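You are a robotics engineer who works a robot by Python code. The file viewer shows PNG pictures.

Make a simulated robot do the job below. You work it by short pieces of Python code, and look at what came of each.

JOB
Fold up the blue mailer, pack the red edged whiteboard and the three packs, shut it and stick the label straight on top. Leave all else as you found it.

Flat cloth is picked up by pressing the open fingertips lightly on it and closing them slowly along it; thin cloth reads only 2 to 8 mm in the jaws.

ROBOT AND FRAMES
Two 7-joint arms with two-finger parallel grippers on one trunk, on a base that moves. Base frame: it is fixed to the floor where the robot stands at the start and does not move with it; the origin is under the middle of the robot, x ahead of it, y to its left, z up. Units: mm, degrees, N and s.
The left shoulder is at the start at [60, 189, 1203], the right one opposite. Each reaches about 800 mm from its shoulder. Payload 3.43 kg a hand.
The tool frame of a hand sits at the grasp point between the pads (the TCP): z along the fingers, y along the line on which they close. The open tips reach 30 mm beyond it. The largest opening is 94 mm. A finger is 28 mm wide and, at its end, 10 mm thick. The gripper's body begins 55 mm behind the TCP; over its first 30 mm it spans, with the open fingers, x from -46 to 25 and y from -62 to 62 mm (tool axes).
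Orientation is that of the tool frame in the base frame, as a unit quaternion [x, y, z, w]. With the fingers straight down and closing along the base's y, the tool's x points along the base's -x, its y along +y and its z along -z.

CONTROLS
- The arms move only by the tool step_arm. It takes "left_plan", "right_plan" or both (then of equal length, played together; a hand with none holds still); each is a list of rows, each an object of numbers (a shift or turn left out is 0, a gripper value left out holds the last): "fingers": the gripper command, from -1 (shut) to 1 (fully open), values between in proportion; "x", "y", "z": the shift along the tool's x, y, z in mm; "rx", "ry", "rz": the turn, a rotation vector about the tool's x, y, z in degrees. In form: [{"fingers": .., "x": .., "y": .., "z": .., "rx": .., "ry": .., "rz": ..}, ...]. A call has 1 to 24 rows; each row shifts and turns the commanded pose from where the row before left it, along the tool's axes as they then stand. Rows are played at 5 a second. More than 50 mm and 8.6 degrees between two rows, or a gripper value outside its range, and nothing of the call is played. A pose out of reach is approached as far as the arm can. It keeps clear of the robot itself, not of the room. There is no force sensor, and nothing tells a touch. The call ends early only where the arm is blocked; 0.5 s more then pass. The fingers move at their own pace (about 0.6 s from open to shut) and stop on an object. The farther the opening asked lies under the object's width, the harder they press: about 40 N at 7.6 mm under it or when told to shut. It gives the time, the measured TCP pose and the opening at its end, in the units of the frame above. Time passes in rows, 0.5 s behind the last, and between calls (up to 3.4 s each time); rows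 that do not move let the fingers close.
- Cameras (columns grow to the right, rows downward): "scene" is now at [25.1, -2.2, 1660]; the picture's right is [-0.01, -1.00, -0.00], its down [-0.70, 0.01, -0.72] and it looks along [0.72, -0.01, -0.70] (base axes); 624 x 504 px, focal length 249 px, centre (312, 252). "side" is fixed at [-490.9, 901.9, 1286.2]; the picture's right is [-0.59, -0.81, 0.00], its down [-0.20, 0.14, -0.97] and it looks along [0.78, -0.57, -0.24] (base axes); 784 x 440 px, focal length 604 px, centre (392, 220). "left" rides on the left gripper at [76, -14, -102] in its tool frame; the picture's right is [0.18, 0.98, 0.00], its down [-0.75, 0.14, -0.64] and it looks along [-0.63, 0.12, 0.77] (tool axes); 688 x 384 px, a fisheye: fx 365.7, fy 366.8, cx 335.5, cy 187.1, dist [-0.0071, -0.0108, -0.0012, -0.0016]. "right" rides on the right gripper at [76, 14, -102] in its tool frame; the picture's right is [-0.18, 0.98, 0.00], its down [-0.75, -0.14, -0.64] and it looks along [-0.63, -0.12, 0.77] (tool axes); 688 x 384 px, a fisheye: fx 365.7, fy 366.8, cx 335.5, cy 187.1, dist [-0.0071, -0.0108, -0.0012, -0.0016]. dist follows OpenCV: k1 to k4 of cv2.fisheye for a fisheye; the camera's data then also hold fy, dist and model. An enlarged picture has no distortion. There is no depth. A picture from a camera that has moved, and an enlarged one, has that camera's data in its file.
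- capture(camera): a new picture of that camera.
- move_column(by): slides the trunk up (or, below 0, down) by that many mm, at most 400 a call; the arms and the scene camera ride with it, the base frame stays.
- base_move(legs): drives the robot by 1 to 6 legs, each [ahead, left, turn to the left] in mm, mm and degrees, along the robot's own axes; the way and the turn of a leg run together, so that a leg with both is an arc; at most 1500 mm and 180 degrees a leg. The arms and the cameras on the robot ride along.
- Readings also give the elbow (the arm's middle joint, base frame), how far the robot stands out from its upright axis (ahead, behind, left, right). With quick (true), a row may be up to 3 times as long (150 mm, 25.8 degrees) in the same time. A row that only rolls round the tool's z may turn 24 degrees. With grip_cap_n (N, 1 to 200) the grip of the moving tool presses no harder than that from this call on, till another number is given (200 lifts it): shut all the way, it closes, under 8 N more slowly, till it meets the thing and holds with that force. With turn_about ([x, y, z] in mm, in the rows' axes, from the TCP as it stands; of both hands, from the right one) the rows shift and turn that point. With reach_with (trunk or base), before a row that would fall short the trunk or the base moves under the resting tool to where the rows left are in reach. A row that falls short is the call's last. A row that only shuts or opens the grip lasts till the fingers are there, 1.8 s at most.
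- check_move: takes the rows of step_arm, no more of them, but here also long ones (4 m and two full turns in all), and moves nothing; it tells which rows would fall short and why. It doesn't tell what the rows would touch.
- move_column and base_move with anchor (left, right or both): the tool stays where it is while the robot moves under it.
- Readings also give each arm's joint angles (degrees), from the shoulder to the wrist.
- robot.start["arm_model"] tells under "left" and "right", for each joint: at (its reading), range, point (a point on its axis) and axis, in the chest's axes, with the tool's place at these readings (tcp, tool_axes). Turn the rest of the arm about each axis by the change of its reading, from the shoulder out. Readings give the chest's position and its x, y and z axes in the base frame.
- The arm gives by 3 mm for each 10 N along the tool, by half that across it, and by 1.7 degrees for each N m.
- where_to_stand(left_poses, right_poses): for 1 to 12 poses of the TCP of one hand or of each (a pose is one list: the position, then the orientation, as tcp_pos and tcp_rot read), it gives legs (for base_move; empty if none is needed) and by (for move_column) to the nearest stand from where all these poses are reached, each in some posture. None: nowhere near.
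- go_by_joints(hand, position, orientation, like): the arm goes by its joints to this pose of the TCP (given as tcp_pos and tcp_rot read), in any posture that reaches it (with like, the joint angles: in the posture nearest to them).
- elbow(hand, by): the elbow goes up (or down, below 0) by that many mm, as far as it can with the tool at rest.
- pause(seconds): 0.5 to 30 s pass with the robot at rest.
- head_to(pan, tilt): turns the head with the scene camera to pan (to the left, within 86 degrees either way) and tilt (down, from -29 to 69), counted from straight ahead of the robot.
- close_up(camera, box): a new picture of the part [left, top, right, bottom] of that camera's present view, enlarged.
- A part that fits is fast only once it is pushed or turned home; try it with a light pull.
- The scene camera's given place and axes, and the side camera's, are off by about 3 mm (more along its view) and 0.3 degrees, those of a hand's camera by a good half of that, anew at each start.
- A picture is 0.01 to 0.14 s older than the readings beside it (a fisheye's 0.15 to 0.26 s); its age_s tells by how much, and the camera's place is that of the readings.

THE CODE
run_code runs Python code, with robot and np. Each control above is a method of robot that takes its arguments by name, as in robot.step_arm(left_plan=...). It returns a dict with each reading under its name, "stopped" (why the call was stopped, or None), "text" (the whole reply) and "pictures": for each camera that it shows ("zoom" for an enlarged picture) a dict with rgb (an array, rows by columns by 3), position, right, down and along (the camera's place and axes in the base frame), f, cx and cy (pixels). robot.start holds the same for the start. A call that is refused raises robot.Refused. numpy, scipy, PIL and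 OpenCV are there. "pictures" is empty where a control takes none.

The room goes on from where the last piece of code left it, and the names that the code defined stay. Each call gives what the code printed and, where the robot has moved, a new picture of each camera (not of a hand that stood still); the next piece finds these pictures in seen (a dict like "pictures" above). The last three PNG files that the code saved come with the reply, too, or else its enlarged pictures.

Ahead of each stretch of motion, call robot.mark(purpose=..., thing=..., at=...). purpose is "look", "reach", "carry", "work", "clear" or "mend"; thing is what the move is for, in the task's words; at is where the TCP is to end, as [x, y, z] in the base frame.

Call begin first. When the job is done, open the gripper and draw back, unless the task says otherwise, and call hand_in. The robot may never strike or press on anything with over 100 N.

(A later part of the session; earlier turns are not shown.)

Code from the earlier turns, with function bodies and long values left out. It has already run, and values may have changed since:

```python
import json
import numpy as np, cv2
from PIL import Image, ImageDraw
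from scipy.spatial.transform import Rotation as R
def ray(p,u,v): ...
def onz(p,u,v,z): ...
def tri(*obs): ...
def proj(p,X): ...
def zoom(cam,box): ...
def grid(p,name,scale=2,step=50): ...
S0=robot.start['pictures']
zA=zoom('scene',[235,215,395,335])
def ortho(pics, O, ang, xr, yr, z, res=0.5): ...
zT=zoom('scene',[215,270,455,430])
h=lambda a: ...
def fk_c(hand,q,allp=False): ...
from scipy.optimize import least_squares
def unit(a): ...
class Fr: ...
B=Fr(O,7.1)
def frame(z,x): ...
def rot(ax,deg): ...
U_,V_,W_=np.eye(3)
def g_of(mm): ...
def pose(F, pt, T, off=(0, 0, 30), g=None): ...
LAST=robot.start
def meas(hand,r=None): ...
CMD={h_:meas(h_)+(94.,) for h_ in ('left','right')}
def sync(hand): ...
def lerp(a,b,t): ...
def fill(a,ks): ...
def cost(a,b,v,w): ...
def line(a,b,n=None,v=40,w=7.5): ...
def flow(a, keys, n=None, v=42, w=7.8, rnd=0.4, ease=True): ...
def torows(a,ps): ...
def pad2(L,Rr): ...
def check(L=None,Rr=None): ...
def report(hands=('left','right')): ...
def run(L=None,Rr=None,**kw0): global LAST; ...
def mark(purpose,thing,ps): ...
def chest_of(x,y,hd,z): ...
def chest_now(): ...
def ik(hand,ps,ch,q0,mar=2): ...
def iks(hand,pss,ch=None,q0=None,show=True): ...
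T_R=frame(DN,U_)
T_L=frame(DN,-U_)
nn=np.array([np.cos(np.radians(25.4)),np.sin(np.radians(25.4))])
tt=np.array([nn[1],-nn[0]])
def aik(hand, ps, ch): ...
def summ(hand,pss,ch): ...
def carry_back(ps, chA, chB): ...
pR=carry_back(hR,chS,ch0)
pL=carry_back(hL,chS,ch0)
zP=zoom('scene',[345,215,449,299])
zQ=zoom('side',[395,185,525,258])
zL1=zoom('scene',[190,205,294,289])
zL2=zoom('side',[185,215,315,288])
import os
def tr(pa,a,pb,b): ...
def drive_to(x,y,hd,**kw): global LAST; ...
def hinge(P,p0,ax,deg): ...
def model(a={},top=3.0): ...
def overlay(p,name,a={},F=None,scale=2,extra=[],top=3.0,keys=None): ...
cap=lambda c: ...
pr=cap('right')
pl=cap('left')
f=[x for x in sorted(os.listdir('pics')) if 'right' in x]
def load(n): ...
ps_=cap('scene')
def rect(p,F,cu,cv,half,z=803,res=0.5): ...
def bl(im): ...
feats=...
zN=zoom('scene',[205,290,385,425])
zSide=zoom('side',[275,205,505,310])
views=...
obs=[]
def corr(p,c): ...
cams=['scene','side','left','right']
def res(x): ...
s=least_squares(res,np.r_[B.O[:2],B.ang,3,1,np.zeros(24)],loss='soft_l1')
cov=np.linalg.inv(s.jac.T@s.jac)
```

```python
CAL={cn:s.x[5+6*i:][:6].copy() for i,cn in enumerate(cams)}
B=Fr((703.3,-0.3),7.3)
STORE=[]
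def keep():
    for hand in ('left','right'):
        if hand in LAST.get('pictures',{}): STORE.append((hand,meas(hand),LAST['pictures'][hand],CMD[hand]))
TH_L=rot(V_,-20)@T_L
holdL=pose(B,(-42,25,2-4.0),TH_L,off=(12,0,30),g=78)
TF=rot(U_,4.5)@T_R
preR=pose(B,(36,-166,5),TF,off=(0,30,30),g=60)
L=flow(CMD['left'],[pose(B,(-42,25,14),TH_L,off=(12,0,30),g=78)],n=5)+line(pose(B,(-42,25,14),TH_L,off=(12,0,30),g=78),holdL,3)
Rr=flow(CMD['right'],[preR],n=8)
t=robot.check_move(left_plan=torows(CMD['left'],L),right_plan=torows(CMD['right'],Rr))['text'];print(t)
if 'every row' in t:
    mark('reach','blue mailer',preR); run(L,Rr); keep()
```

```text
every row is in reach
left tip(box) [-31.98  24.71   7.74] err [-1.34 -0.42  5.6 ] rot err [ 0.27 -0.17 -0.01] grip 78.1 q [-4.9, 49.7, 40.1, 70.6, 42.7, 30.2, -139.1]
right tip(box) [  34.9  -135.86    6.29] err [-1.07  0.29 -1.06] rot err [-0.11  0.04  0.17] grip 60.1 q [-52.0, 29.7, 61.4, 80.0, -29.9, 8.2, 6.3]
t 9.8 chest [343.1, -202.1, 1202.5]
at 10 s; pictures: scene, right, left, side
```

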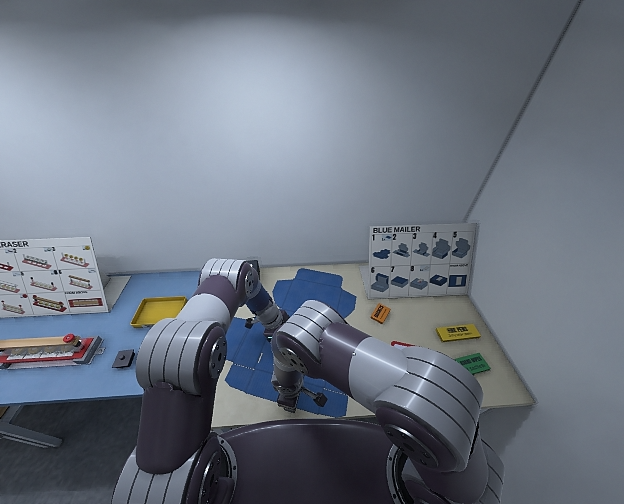

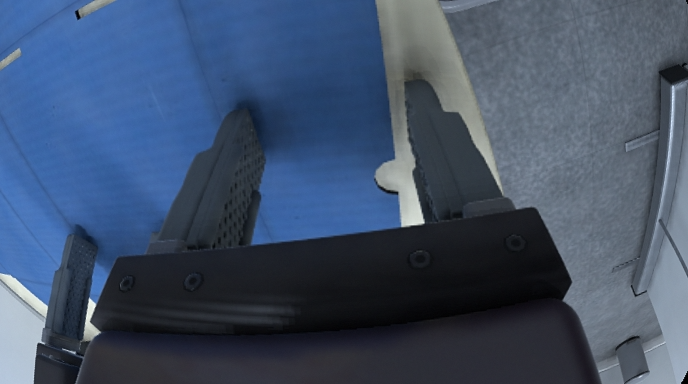

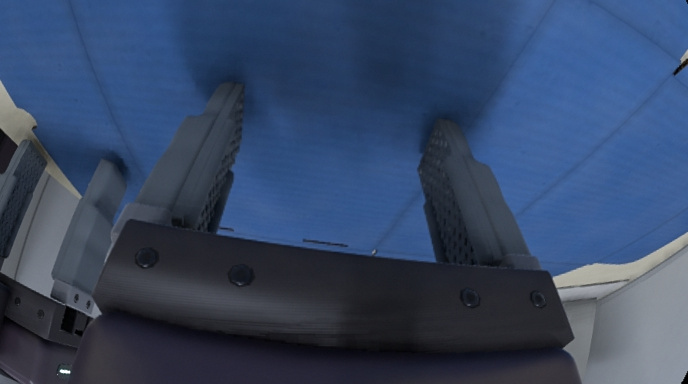

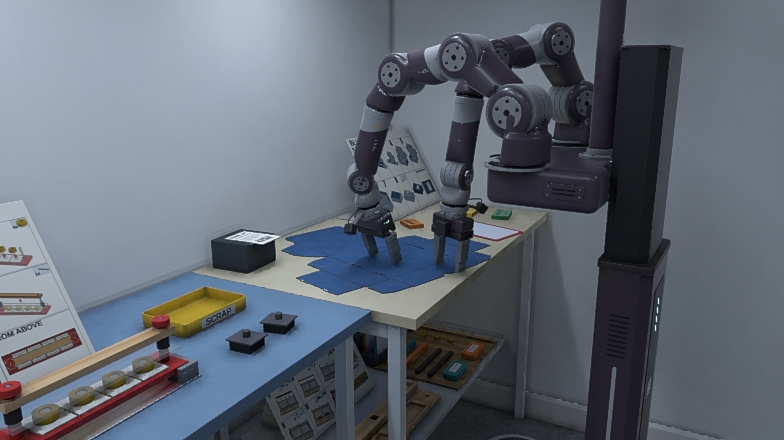

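```python
def fingers(hand,P=None,T=None,g=None):
    if P is None: P,T=meas(hand)
    g=LAST[hand+'_grip_width'] if g is None else g;out=[]
    for s_ in (1,-1):
        out.append(P+np.array([(x,s_*y,30) for x,y in ((12,g/2),(12,g/2+10),(-12,g/2+10),(-12,g/2))])@T.T)
        out.append(P+np.array([(x,s_*g/2,z) for x,z in ((12,30),(12,2),(-12,2),(-12,30))])@T.T)
    return out
z1=zoom('right',[210,40,470,220])
overlay(corr(z1,CAL['right']),'a.png',extra=fingers('right'))
z2=zoom('side',[345,215,475,288]);overlay(corr(z2,CAL['side']),'b.png',extra=fingers('right')+fingers('left'))
ortho([corr(LAST['pictures']['right'],CAL['right'])],B.O,B.ang,(-120,130),(-190,60),803,0.25).save('c.png')
```

```text
Traceback (most recent call last):
  File "code25", line 12, in <module>
    ortho([corr(LAST['pictures']['right'],CAL['right'])],B.O,B.ang,(-120,130),(-190,60),803,0.25).save('c.png')
                ~~~~~~~~~~~~~~~~^^^^^^^^^
KeyError: 'right'
at 10 s; pictures: a.png, b.png
```

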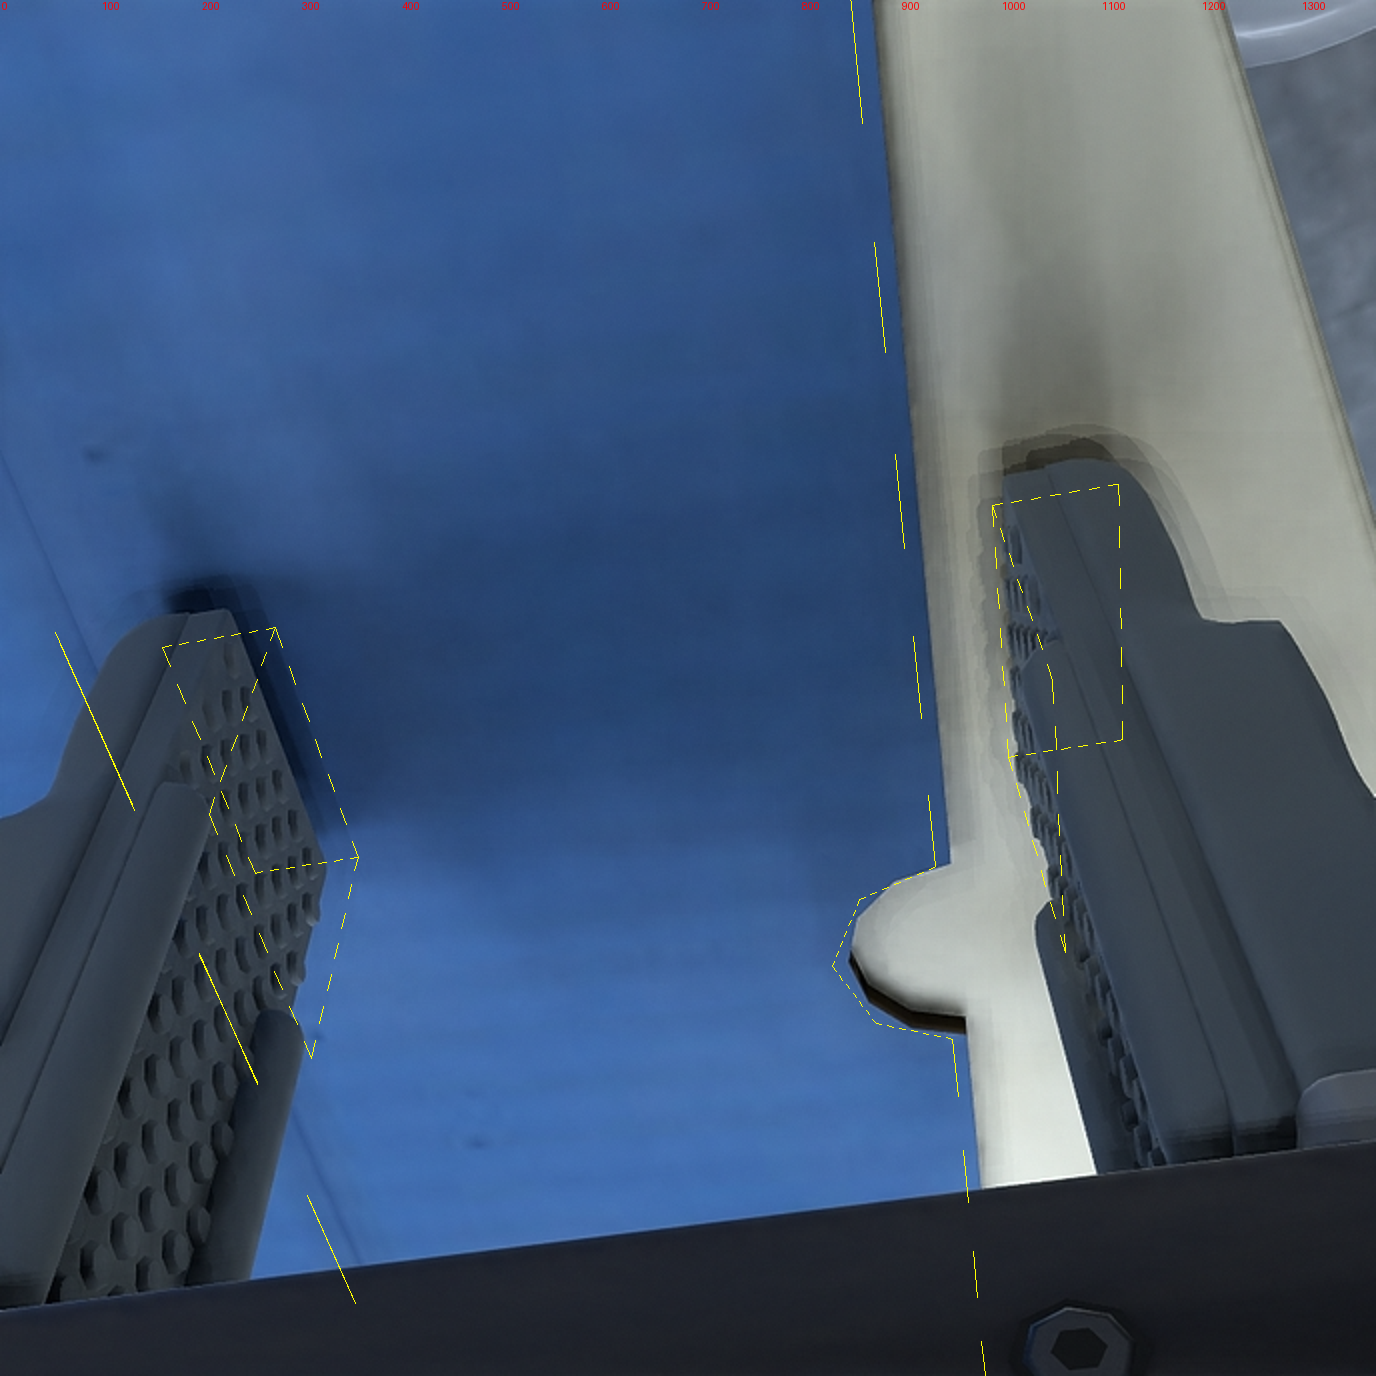

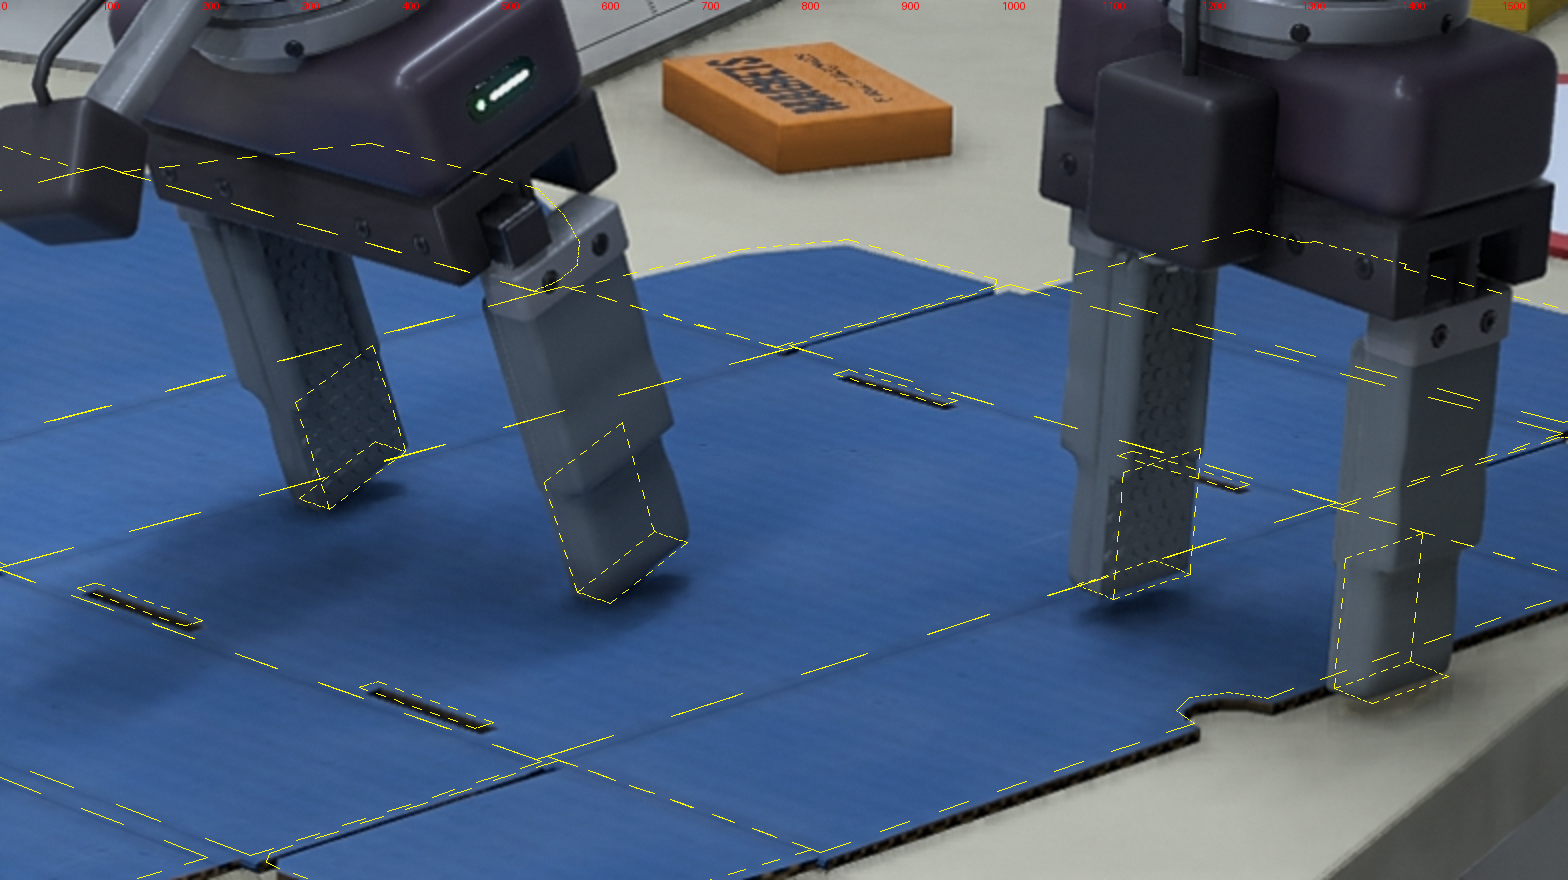

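```python
B=Fr(B.p(0,-1.8,0),7.3)
def fw(th,r=72.2,u=36,dz=0,g=60,T=TF):
    t=np.radians(th);return pose(B,(u,-83.5-r*np.cos(t),1.5+r*np.sin(t)-1.0*np.cos(t)+dz),T,off=(0,g/2,30),g=g)
Rr=[fw(0,79,dz=-1.6),fw(0,75,dz=-1.6),fw(0,dz=-1.6),fw(0,dz=-1.6)]+[fw(t) for t in (0.5,2,4.5,8,13,19,26,34,42,50,55)]
if 'every row' in check(None,Rr):
    mark('work','front wall of the blue mailer',Rr[-1]); run(None,Rr)
```

```text
CHECK: every row is in reach
left tip(box) [-30.42  27.3    8.26] err [0.18 0.39 6.1 ] rot err [ 0.14 -0.26  0.22] grip 77.7 q [-4.8, 49.7, 40.0, 70.6, 42.7, 30.1, -138.9]
right tip(box) [ 36.25 -94.39  61.68] err [ 0.19  0.76 -0.73] rot err [-0.28 -0.11  0.  ] grip 60.1 q [-45.6, 27.8, 46.5, 93.0, -20.0, 11.2, -10.2]
t 13.1 chest [343.3, -202.0, 1202.4]
at 13 s; pictures: scene, right, side
```

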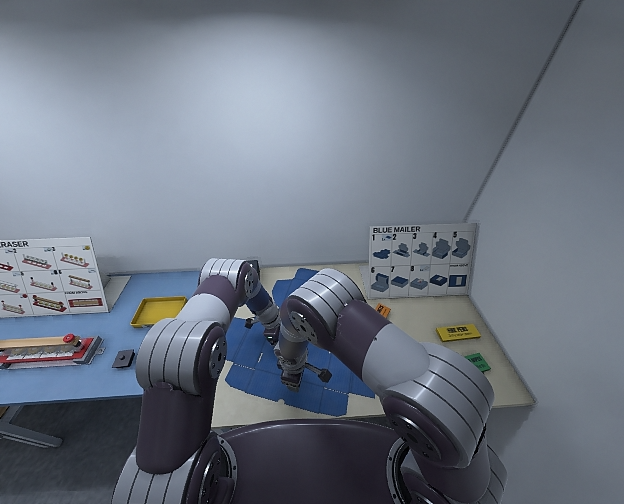

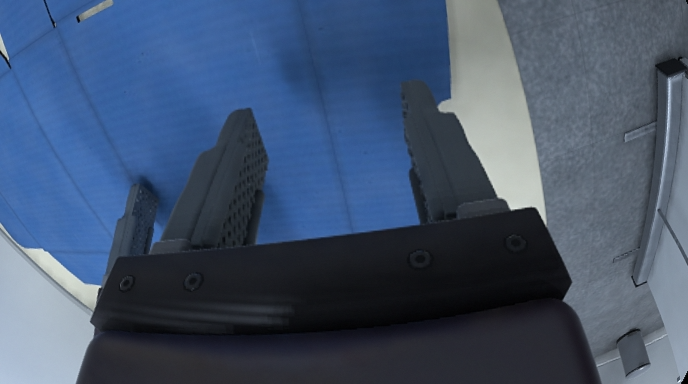

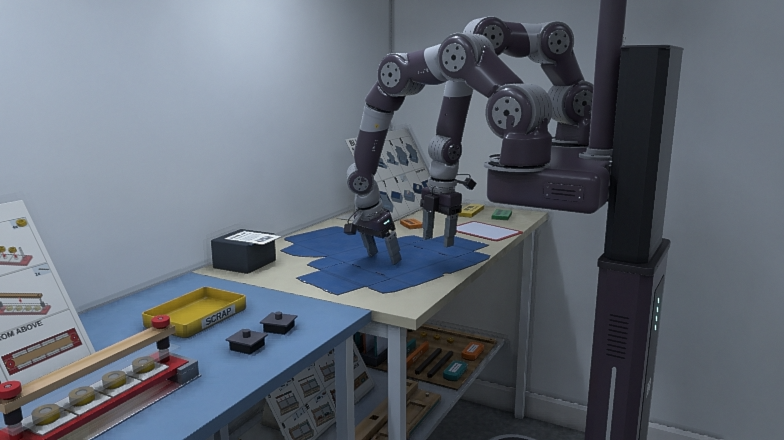

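```python
z3=zoom('side',[345,215,475,288]);overlay(corr(z3,CAL['side']),'a.png')
a=z2['rgb'].astype(int);b=z3['rgb'].astype(int);Image.fromarray(np.clip(128+(b-a)*2,0,255).astype(np.uint8)).resize((1568,880)).save('b.png')
z4=zoom('scene',[205,290,385,425]);overlay(corr(z4,CAL['scene']),'c.png')
```

```text
at 13 s; pictures: a.png, b.png, c.png
```

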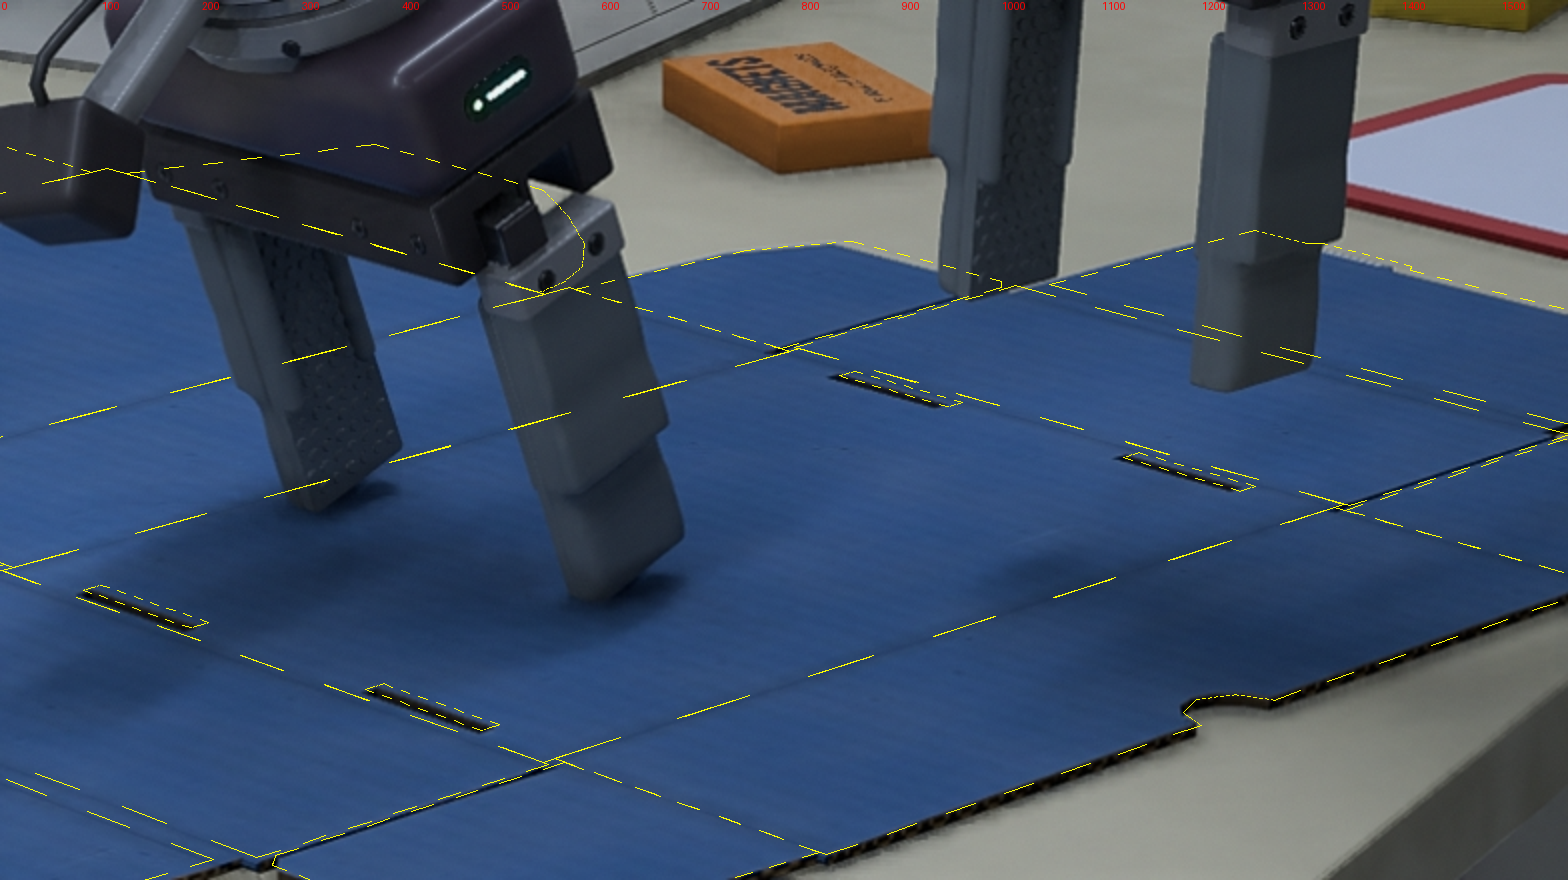

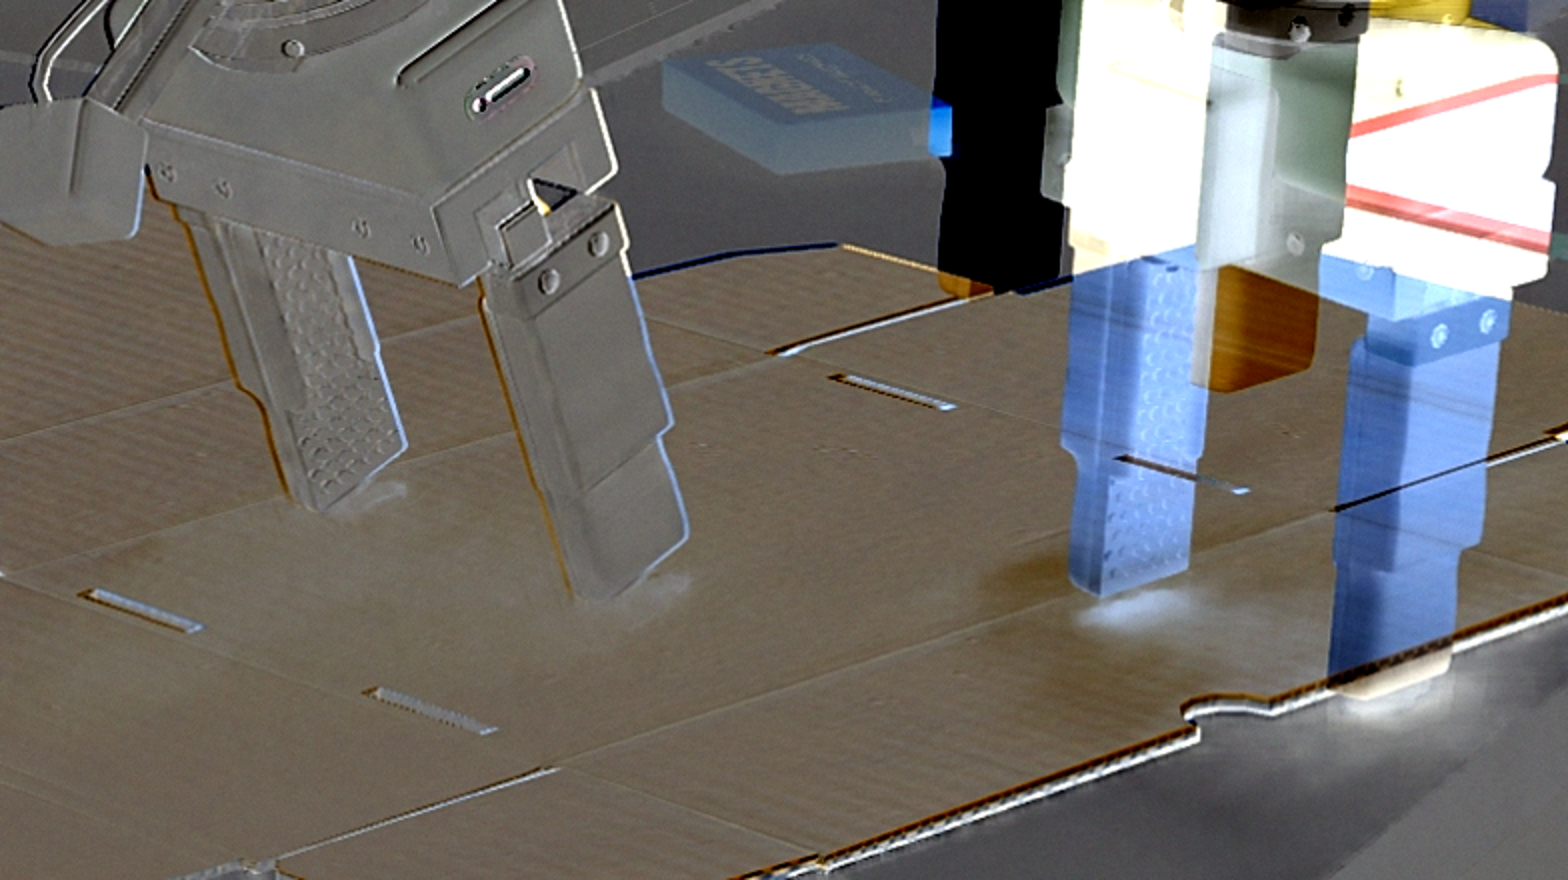

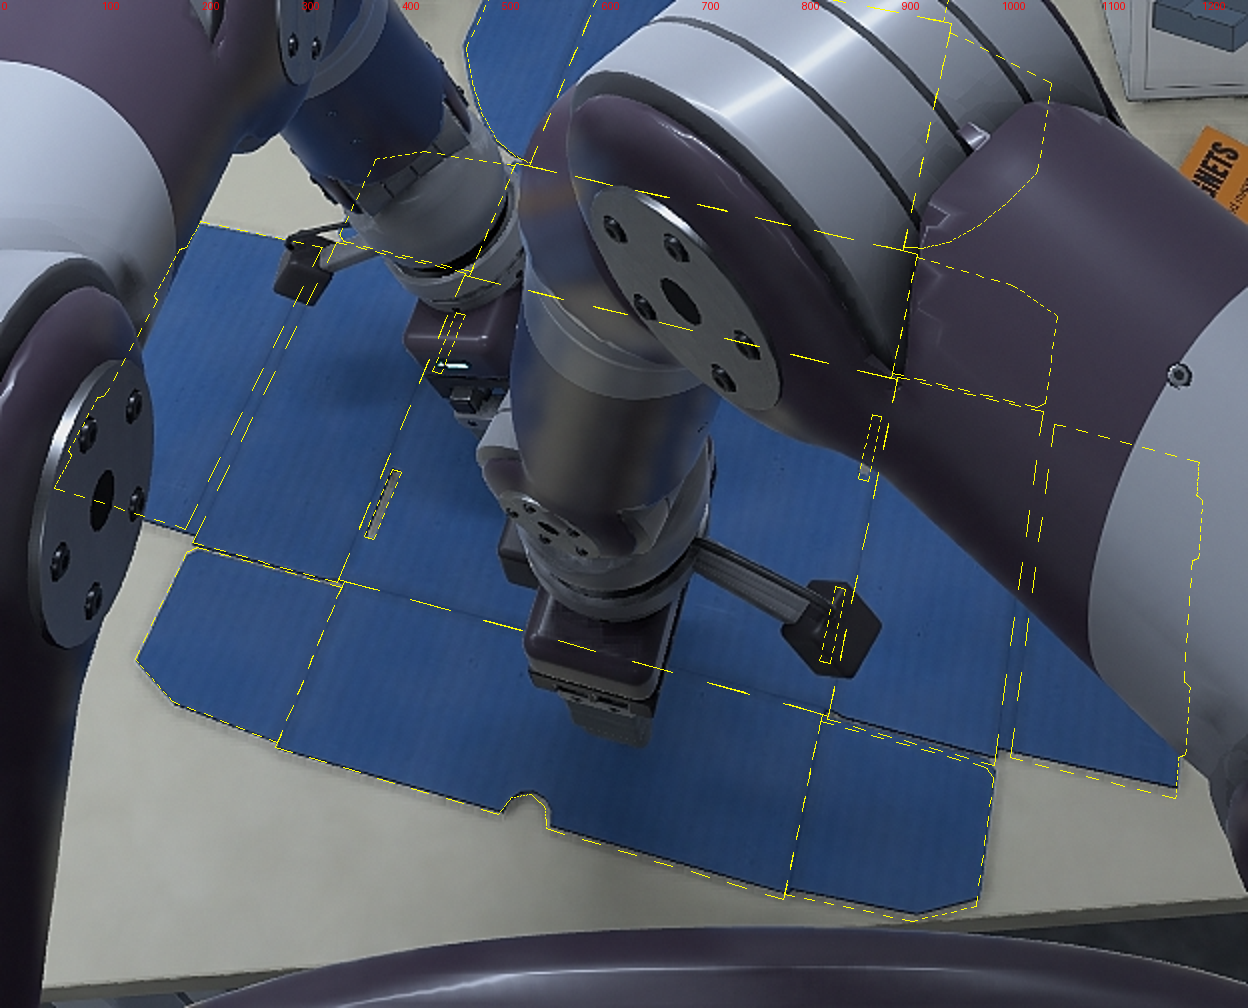

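```python
B=Fr(B.p(-0.5,1.0,0),7.7)
def fw2(th,r=75.2,u=32,dz=0,g=20,half=30,T=TF):
    t=np.radians(th);return pose(B,(u,-83.5-r*np.cos(t),1.5+r*np.sin(t)-1.0*np.cos(t)+dz),T,off=(0,half,30),g=g)
dn=fw2(0,dz=-0.8,g=72)
Rr=flow(CMD['right'],[fw2(0,dz=22,g=72),dn],n=5,v=30)+[dn]
L=line(CMD['left'],(CMD['left'][0]+np.array([0,0,-3.]),CMD['left'][1],None),6)
mark('mend','front wall of the blue mailer',dn); run(L,Rr)
mark('work','front wall of the blue mailer',fw2(8))
run(None,[fw2(0,dz=-0.8,g=30)]*4,grip_cap_n=6)
za=zoom('side',[405,245,475,288]);zb=zoom('right',[330,50,470,190])
if LAST['right_grip_width']>45:
    run(None,[fw2(t,g=30) for t in (1.5,4.5,8)])
    zc=zoom('side',[405,245,475,288]);grid(zc,'c.png',1)
grid(za,'a.png',1);grid(zb,'b.png',1)
```

```text
left tip(box) [-29.83  26.52   8.16] err [0.08 0.4  9.  ] rot err [ 0.14 -0.26  0.22] grip 77.7 q [-4.8, 50.0, 39.9, 70.3, 42.5, 30.3, -138.7]
right tip(box) [  33.09 -130.09    3.67] err [ 1.08 -1.02  1.64] rot err [-0.52 -0.03  0.09] grip 71.8 q [-51.0, 32.4, 58.2, 81.0, -28.9, 7.6, 4.0]
t 15.0 chest [342.9, -204.3, 1202.8]
left tip(box) [-32.38  26.96   6.63] err [-2.39  0.74  7.5 ] rot err [ 0.28 -0.11  0.41] grip 77.3 q [-4.8, 50.1, 39.7, 70.2, 42.3, 30.3, -138.4]
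right tip(box) [  34.84 -133.83    1.66] err [ 2.92 -4.6  -0.36] rot err [-0.83  0.16  0.1 ] grip 47.9 q [-51.0, 33.0, 57.6, 81.8, -28.2, 6.9, 3.3]
t 20.7 chest [341.6, -202.8, 1202.6]
left tip(box) [-32.4   26.87   6.62] err [-2.39  0.74  7.5 ] rot err [ 0.14 -0.08  0.3 ] grip 77.3 q [-4.8, 50.1, 39.7, 70.2, 42.3, 30.3, -138.5]
right tip(box) [  33.53 -132.51   11.67] err [ 1.57 -4.14 -1.64] rot err [-0.6   0.06  0.09] grip 47.9 q [-51.0, 31.3, 56.9, 83.5, -27.7, 7.4, 2.8]
t 23.2 chest [341.8, -202.8, 1202.5]
at 24 s; pictures: scene, right, side, c.png, a.png, b.png
```

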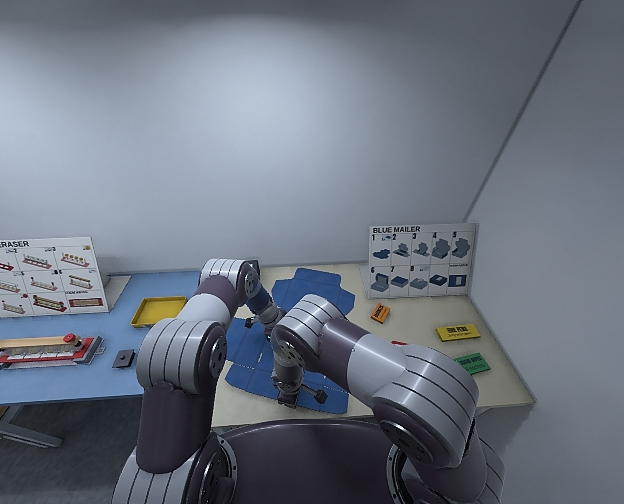

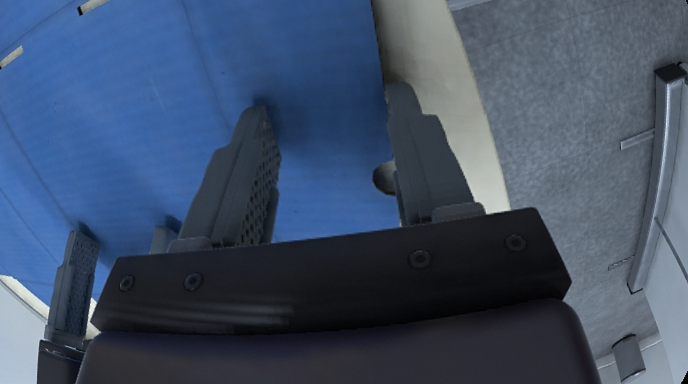

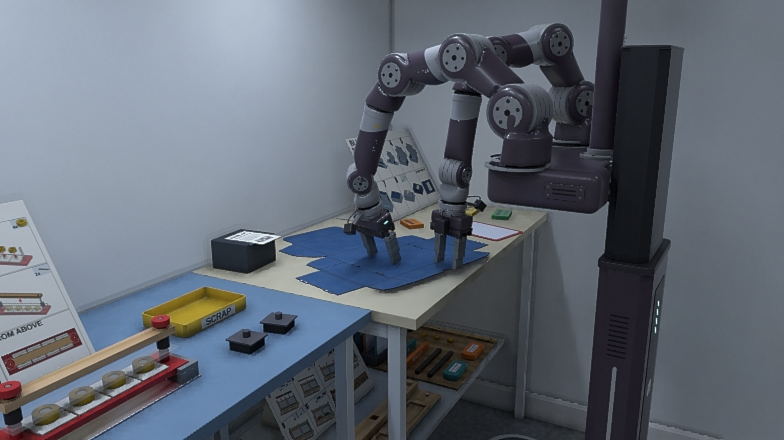

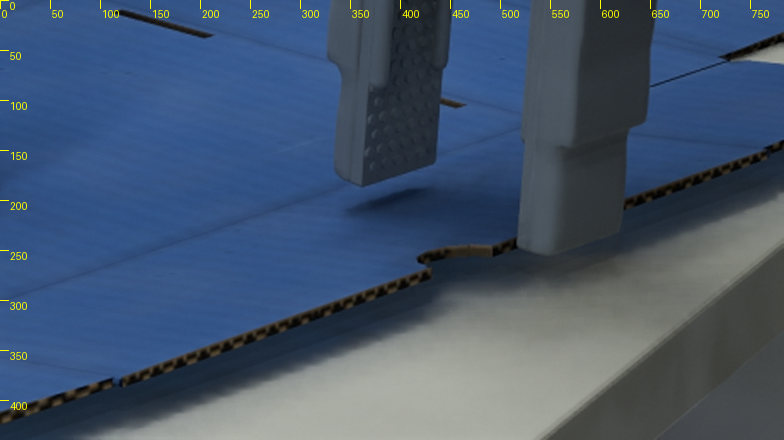

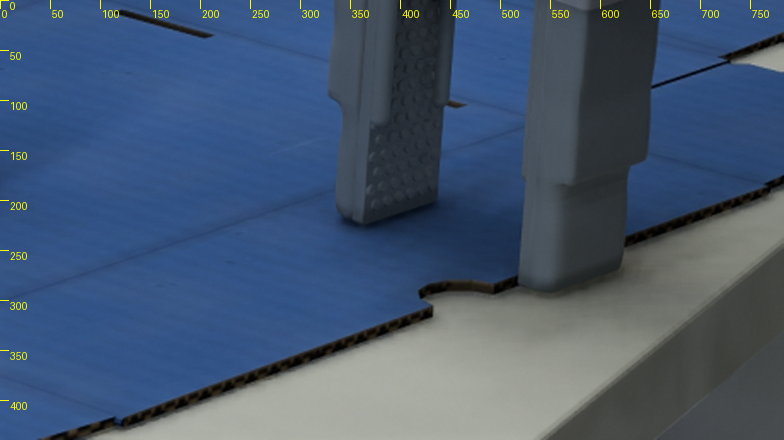

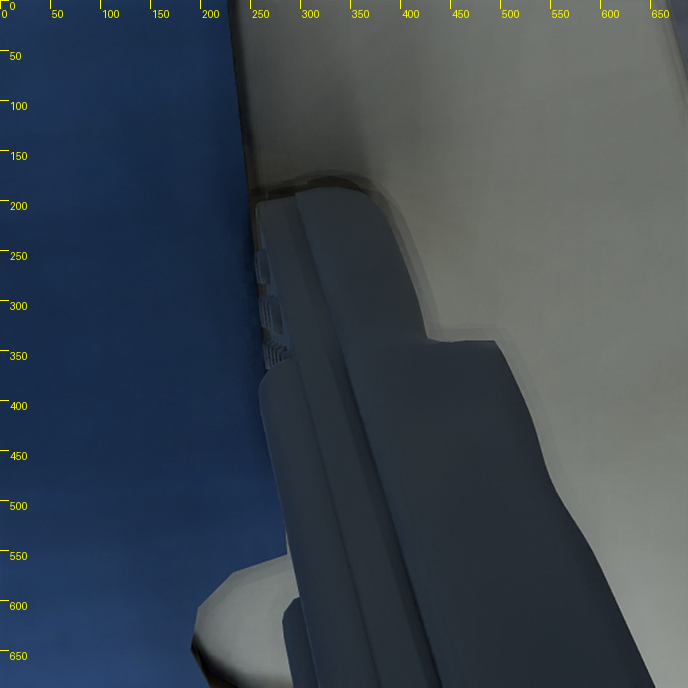

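```python
def fw3(th,r=71.5,u=32,g=30):
    t=np.radians(th);e=11.3*np.clip(1-th/65,0,1)
    return pose(B,(u,-83.5-r*np.cos(t)+e,1.5+r*np.sin(t)-1.0*np.cos(t)),TF,off=(0,15,30),g=g)
Rr=[fw3(t) for t in (14,22,32,43,54,65,76,87,97,104)]
if 'every row' in check(None,Rr):
    mark('work','front wall of the blue mailer',Rr[-1]); run(None,Rr)
    za=zoom('side',[345,215,505,305]);overlay(corr(za,CAL['side']),'a.png',{'F':104})
```

```text
CHECK: every row is in reach
left tip(box) [-32.4   26.98   6.56] err [-2.48  0.85  7.4 ] rot err [ 0.11 -0.25  0.38] grip 77.3 q [-4.7, 49.9, 39.8, 70.4, 42.4, 30.3, -138.6]
right tip(box) [ 31.77 -49.28  71.89] err [-0.13  2.02 -0.4 ] rot err [-0.1   0.18  0.26] grip 29.5 q [-39.4, 32.5, 38.5, 92.4, -13.6, 14.3, -23.4]
t 29.6 chest [341.4, -202.4, 1203.9]
at 30 s; pictures: scene, right, side, a.png
```

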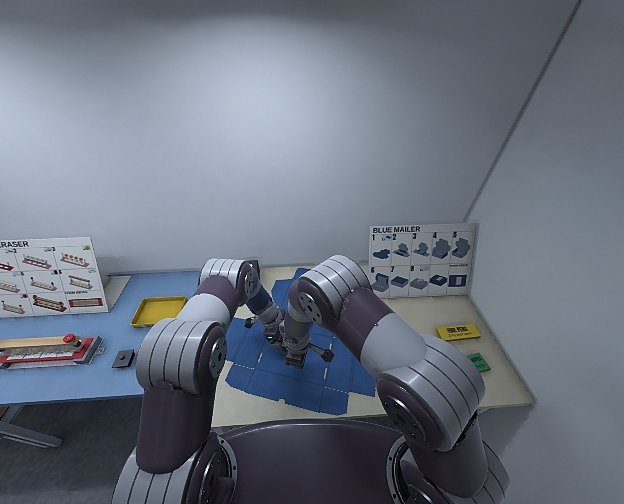

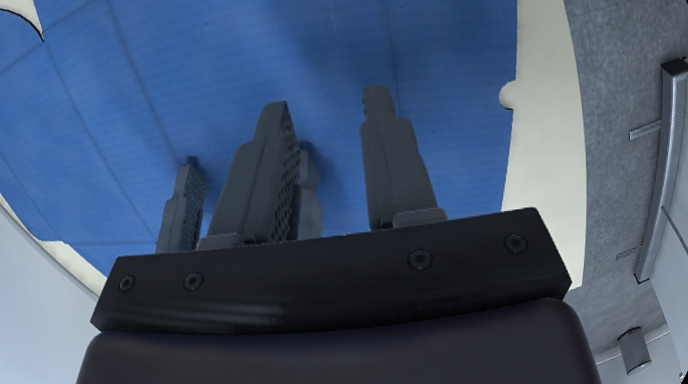

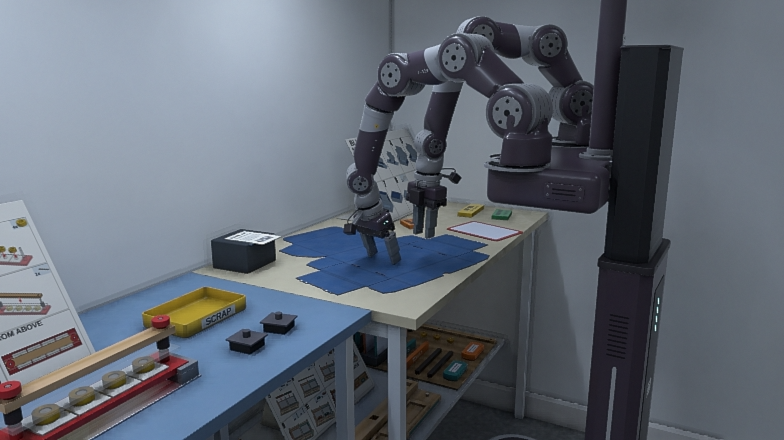

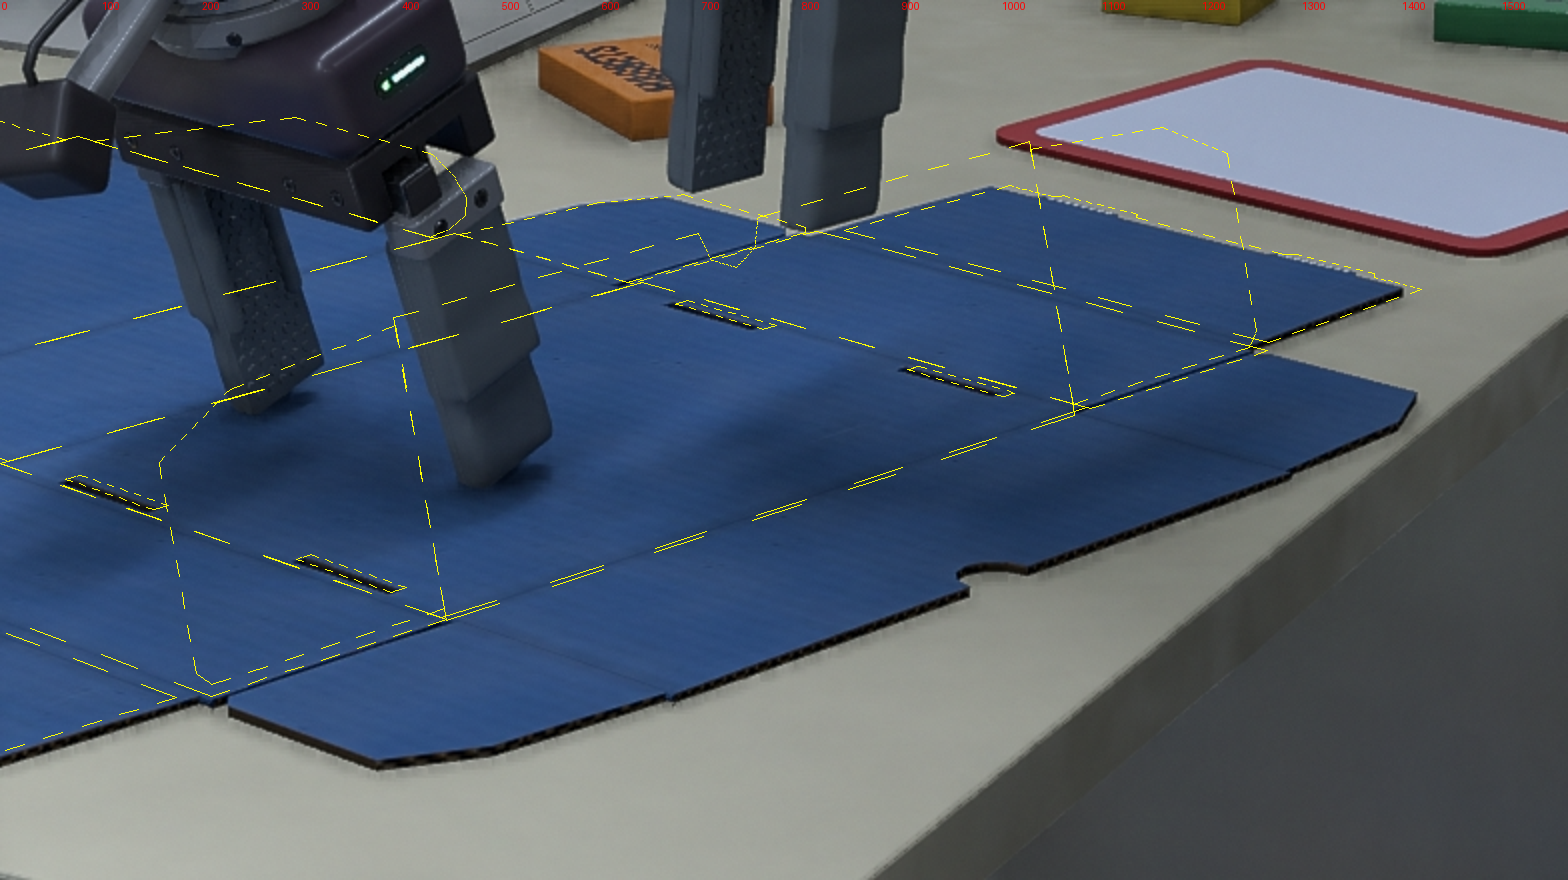

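```python
B=Fr(B.p(-1.0,1.5,0),8.0)
TF=rot(U_,3.5)@T_R
def fw4(th,r=75.2,u=32,dz=0,g=40,half=34):
    t=np.radians(th);return pose(B,(u,-83.5-r*np.cos(t),1.5+r*np.sin(t)-1.0*np.cos(t)+dz),TF,off=(0,half,30),g=g)
dn=fw4(0,dz=-1.2,g=78)
Rr=flow(CMD['right'],[fw4(0,dz=30,g=78),dn],n=7,v=30)+[dn]
mark('mend','front wall of the blue mailer',dn); run(None,Rr)
mark('work','front wall of the blue mailer',fw4(50))
run(None,[fw4(0,dz=-1.2,g=40)],grip_cap_n=3.5)
shots=[]
for seg in ((1.5,6,12),(17,22),(27,32),(38,44),(50,56)):
    run(None,[fw4(t) for t in seg]); shots.append(zoom('side',[395,235,475,288])['rgb'])
    if LAST['right_grip_width']<45: break
W=Image.new('RGB',(784*2,shots[0].shape[0]*((len(shots)+1)//2)))
for i,s_ in enumerate(shots): W.paste(Image.fromarray(s_),(784*(i%2),s_.shape[0]*(i//2)))
W.save('a.png')
```

```text
left tip(box) [-31.26  25.65   6.56] err [-2.48  0.86  7.4 ] rot err [ 0.11 -0.25  0.38] grip 77.3 q [-4.8, 50.0, 39.8, 70.3, 42.4, 30.3, -138.6]
right tip(box) [  30.33 -123.1     2.15] err [-1.49  1.74  0.78] rot err [-0.15  0.34 -0.2 ] grip 77.4 q [-49.3, 35.7, 53.0, 83.5, -25.0, 6.6, -1.7]
t 31.4 chest [341.2, -202.5, 1204.2]
left tip(box) [-31.31  25.59   6.64] err [-2.49  0.76  7.5 ] rot err [ 0.19 -0.18  0.4 ] grip 77.3 q [-4.8, 50.1, 39.7, 70.2, 42.4, 30.3, -138.5]
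right tip(box) [  32.03 -125.37    1.43] err [ 0.07 -0.1   0.08] rot err [-0.98  0.07 -0.05] grip 63.8 q [-49.1, 37.6, 49.8, 86.0, -22.3, 5.7, -4.6]
t 36.5 chest [341.3, -202.9, 1202.9]
left tip(box) [-31.26  25.65   6.56] err [-2.48  0.86  7.4 ] rot err [ 0.11 -0.25  0.38] grip 77.4 q [-4.8, 50.0, 39.8, 70.3, 42.4, 30.3, -138.5]
right tip(box) [  31.1  -123.33   18.56] err [-0.73 -0.21  0.32] rot err [0.02 0.31 0.28] grip 49.6 q [-49.3, 33.0, 51.9, 86.5, -24.4, 7.4, -2.7]
t 38.8 chest [342.1, -201.9, 1201.7]
left tip(box) [-31.26  25.65   6.56] err [-2.48  0.86  7.4 ] rot err [ 0.11 -0.25  0.38] grip 77.4 q [-4.7, 50.0, 39.8, 70.3, 42.4, 30.3, -138.5]
right tip(box) [  31.5  -119.04   30.66] err [-0.33  0.24 -0.16] rot err [0.02 0.31 0.28] grip 40.7 q [-48.6, 32.1, 49.1, 89.6, -22.3, 8.0, -5.4]
t 39.8 chest [342.1, -201.9, 1201.7]
at 40 s; pictures: scene, right, side, a.png
```

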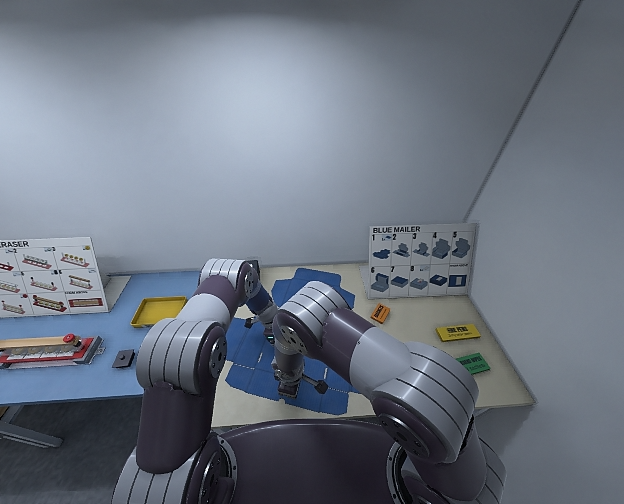

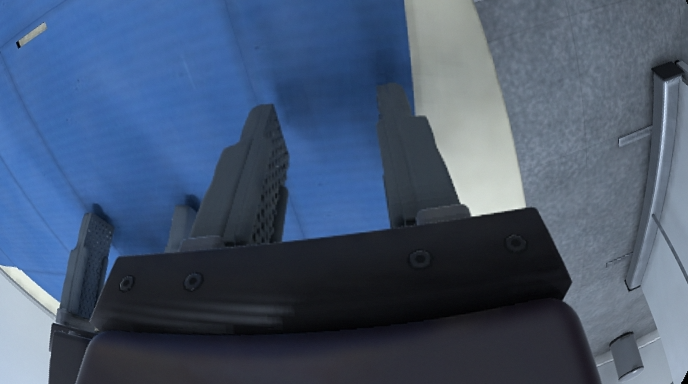

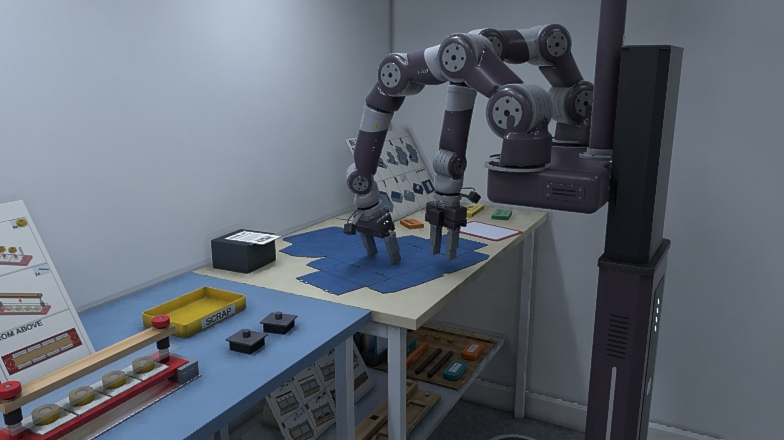

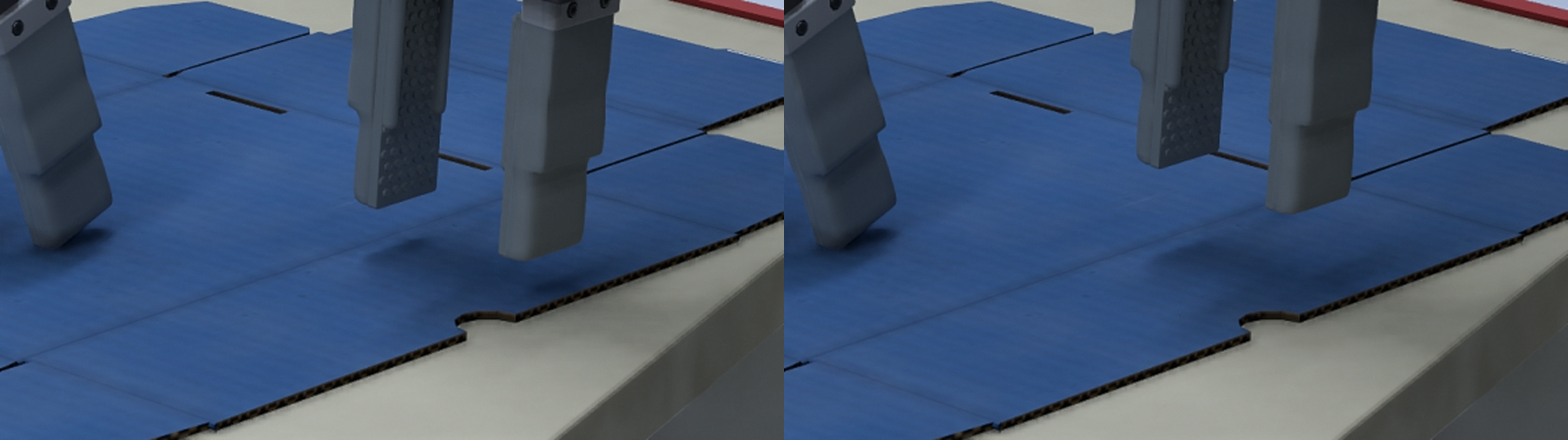

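```python
# correction of the start measurements by the calibrated head camera
zPc=corr(zP,CAL['scene']);zQc=corr(zQ,CAL['side']);zL1c=corr(zL1,CAL['scene']);zL2c=corr(zL2,CAL['side']);zTc=corr(zT,CAL['scene'])
WB=np.array([onz(zPc,*h(a),802.5) for a in [(337,516),(676,483),(890,861),(515,908)]])
DISP=np.array([onz(zL1c,*h(a),874) for a in [(402,412),(690,318),(781,472),(483,576)]])
EDGE=np.array([onz(zTc,*h((188,562)),799.5),onz(zTc,*h((1240,90)),799.5)])
TN=lambda P:np.stack([np.atleast_2d(P)[:,:2]@tt,np.atleast_2d(P)[:,:2]@nn],1)
print('wb',TN(WB),'\ndisp',TN(DISP),'\nedge',TN(EDGE),'\nblank',TN(B.O))
c=282*tt+568*nn;B2=Fr(c,22.5)
from scipy.spatial import cKDTree
def dens(P): return np.concatenate([P[i]+np.linspace(0,1,40)[:,None]*(P[(i+1)%len(P)]-P[i]) for i in range(len(P))])
def blend(A,C,t,ta): return Fr(A.O+(C.O-A.O)*t,A.ang+(C.ang-A.ang)*ta)
for t in (0,.25,.5,.75,1):
    F=blend(B,B2,t,t**1.5);pts=np.concatenate([dens(F.p(P)) for P in model().values()])[:,:2];tr_=cKDTree(pts)
    print(t,'wb %.0f disp %.0f'%(tr_.query(dens(WB)[:,:2])[0].min(),tr_.query(dens(DISP)[:,:2])[0].min()))
print(B2.inv(EDGE))
```

```text
wb [[646.44 659.87]
 [781.48 615.6 ]
 [722.23 429.83]
 [587.64 471.46]] 
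disp [[  24.02 1021.11]
 [ 143.1  1029.08]
 [ 149.96  920.81]
 [  32.42  912.98]] 
edge [[-18.58 435.13]
 [934.19 435.4 ]] 
blank [[300.72 636.31]]
0 wb 44 disp 54
0.25 wb 42 disp 47
0.5 wb 39 disp 31
0.75 wb 36 disp 23
1 wb 34 disp 43
[[-293.47 -147.9    -0.5 ]
 [ 658.07  -99.43   -0.5 ]]
at 40 s; pictures: none, as the robot has not moved
```

```python
holdw=CMD['left'];m0=meas('left')
mark('reach','front wall of the blue mailer',(CMD['right'][0]-85*np.array([.927,.376,0]),))
LAST=robot.base_move(legs=[[-85,0,0]],anchor='left');print(LAST['text'])
sync('right');report()
```

```text
time_s: 42.0
left_tcp_pos: [723.3, 46.2, 834.8]
left_tcp_rot: [0.651, 0.739, -0.113, 0.129]
left_grip_width: 77.7
left_joint angles: [-4.1, 66.7, 24.2, 53.5, 29.2, 43.2, -123.4]
left_elbow: [536.3, 56.7, 1229.6]
right_tcp_pos: [510.0, -78.6, 861.5]
right_tcp_rot: [0.756, -0.654, 0.019, -0.025]
right_grip_width: 40.7
right_joint angles: [-48.7, 32.0, 49.1, 89.5, -22.3, 8.1, -5.3]
right_elbow: [469.4, -152.9, 1326.7]
trunk travel left (down, up): [-775.0, 215.0]
robot x, y, heading: [263.3, -237.3, 22.0]
stands out: [600.0, 253.0, 264.0, 281.0]
chest position: [264.2, -234.2, 1202.4]
chest axes: [[0.9266, 0.376, 0.0004], [-0.376, 0.9266, -0.0005], [-0.0005, 0.0003, 1.0]]
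head pan, tilt: [-0.5, 44.0]
left tip(box) [-31.62  25.46   6.57] err [-2.59  0.78  7.5 ] rot err [ 0.06  0.24 -0.05] grip 77.7 q [-4.1, 66.7, 24.2, 53.5, 29.2, 43.2, -123.4]
right tip(box) [  52.01 -201.15   31.56] err [0. 0. 0.] rot err [0. 0. 0.] grip 40.7 q [-48.7, 32.0, 49.1, 89.5, -22.3, 8.1, -5.3]
at 42 s; pictures: scene, right, side
```

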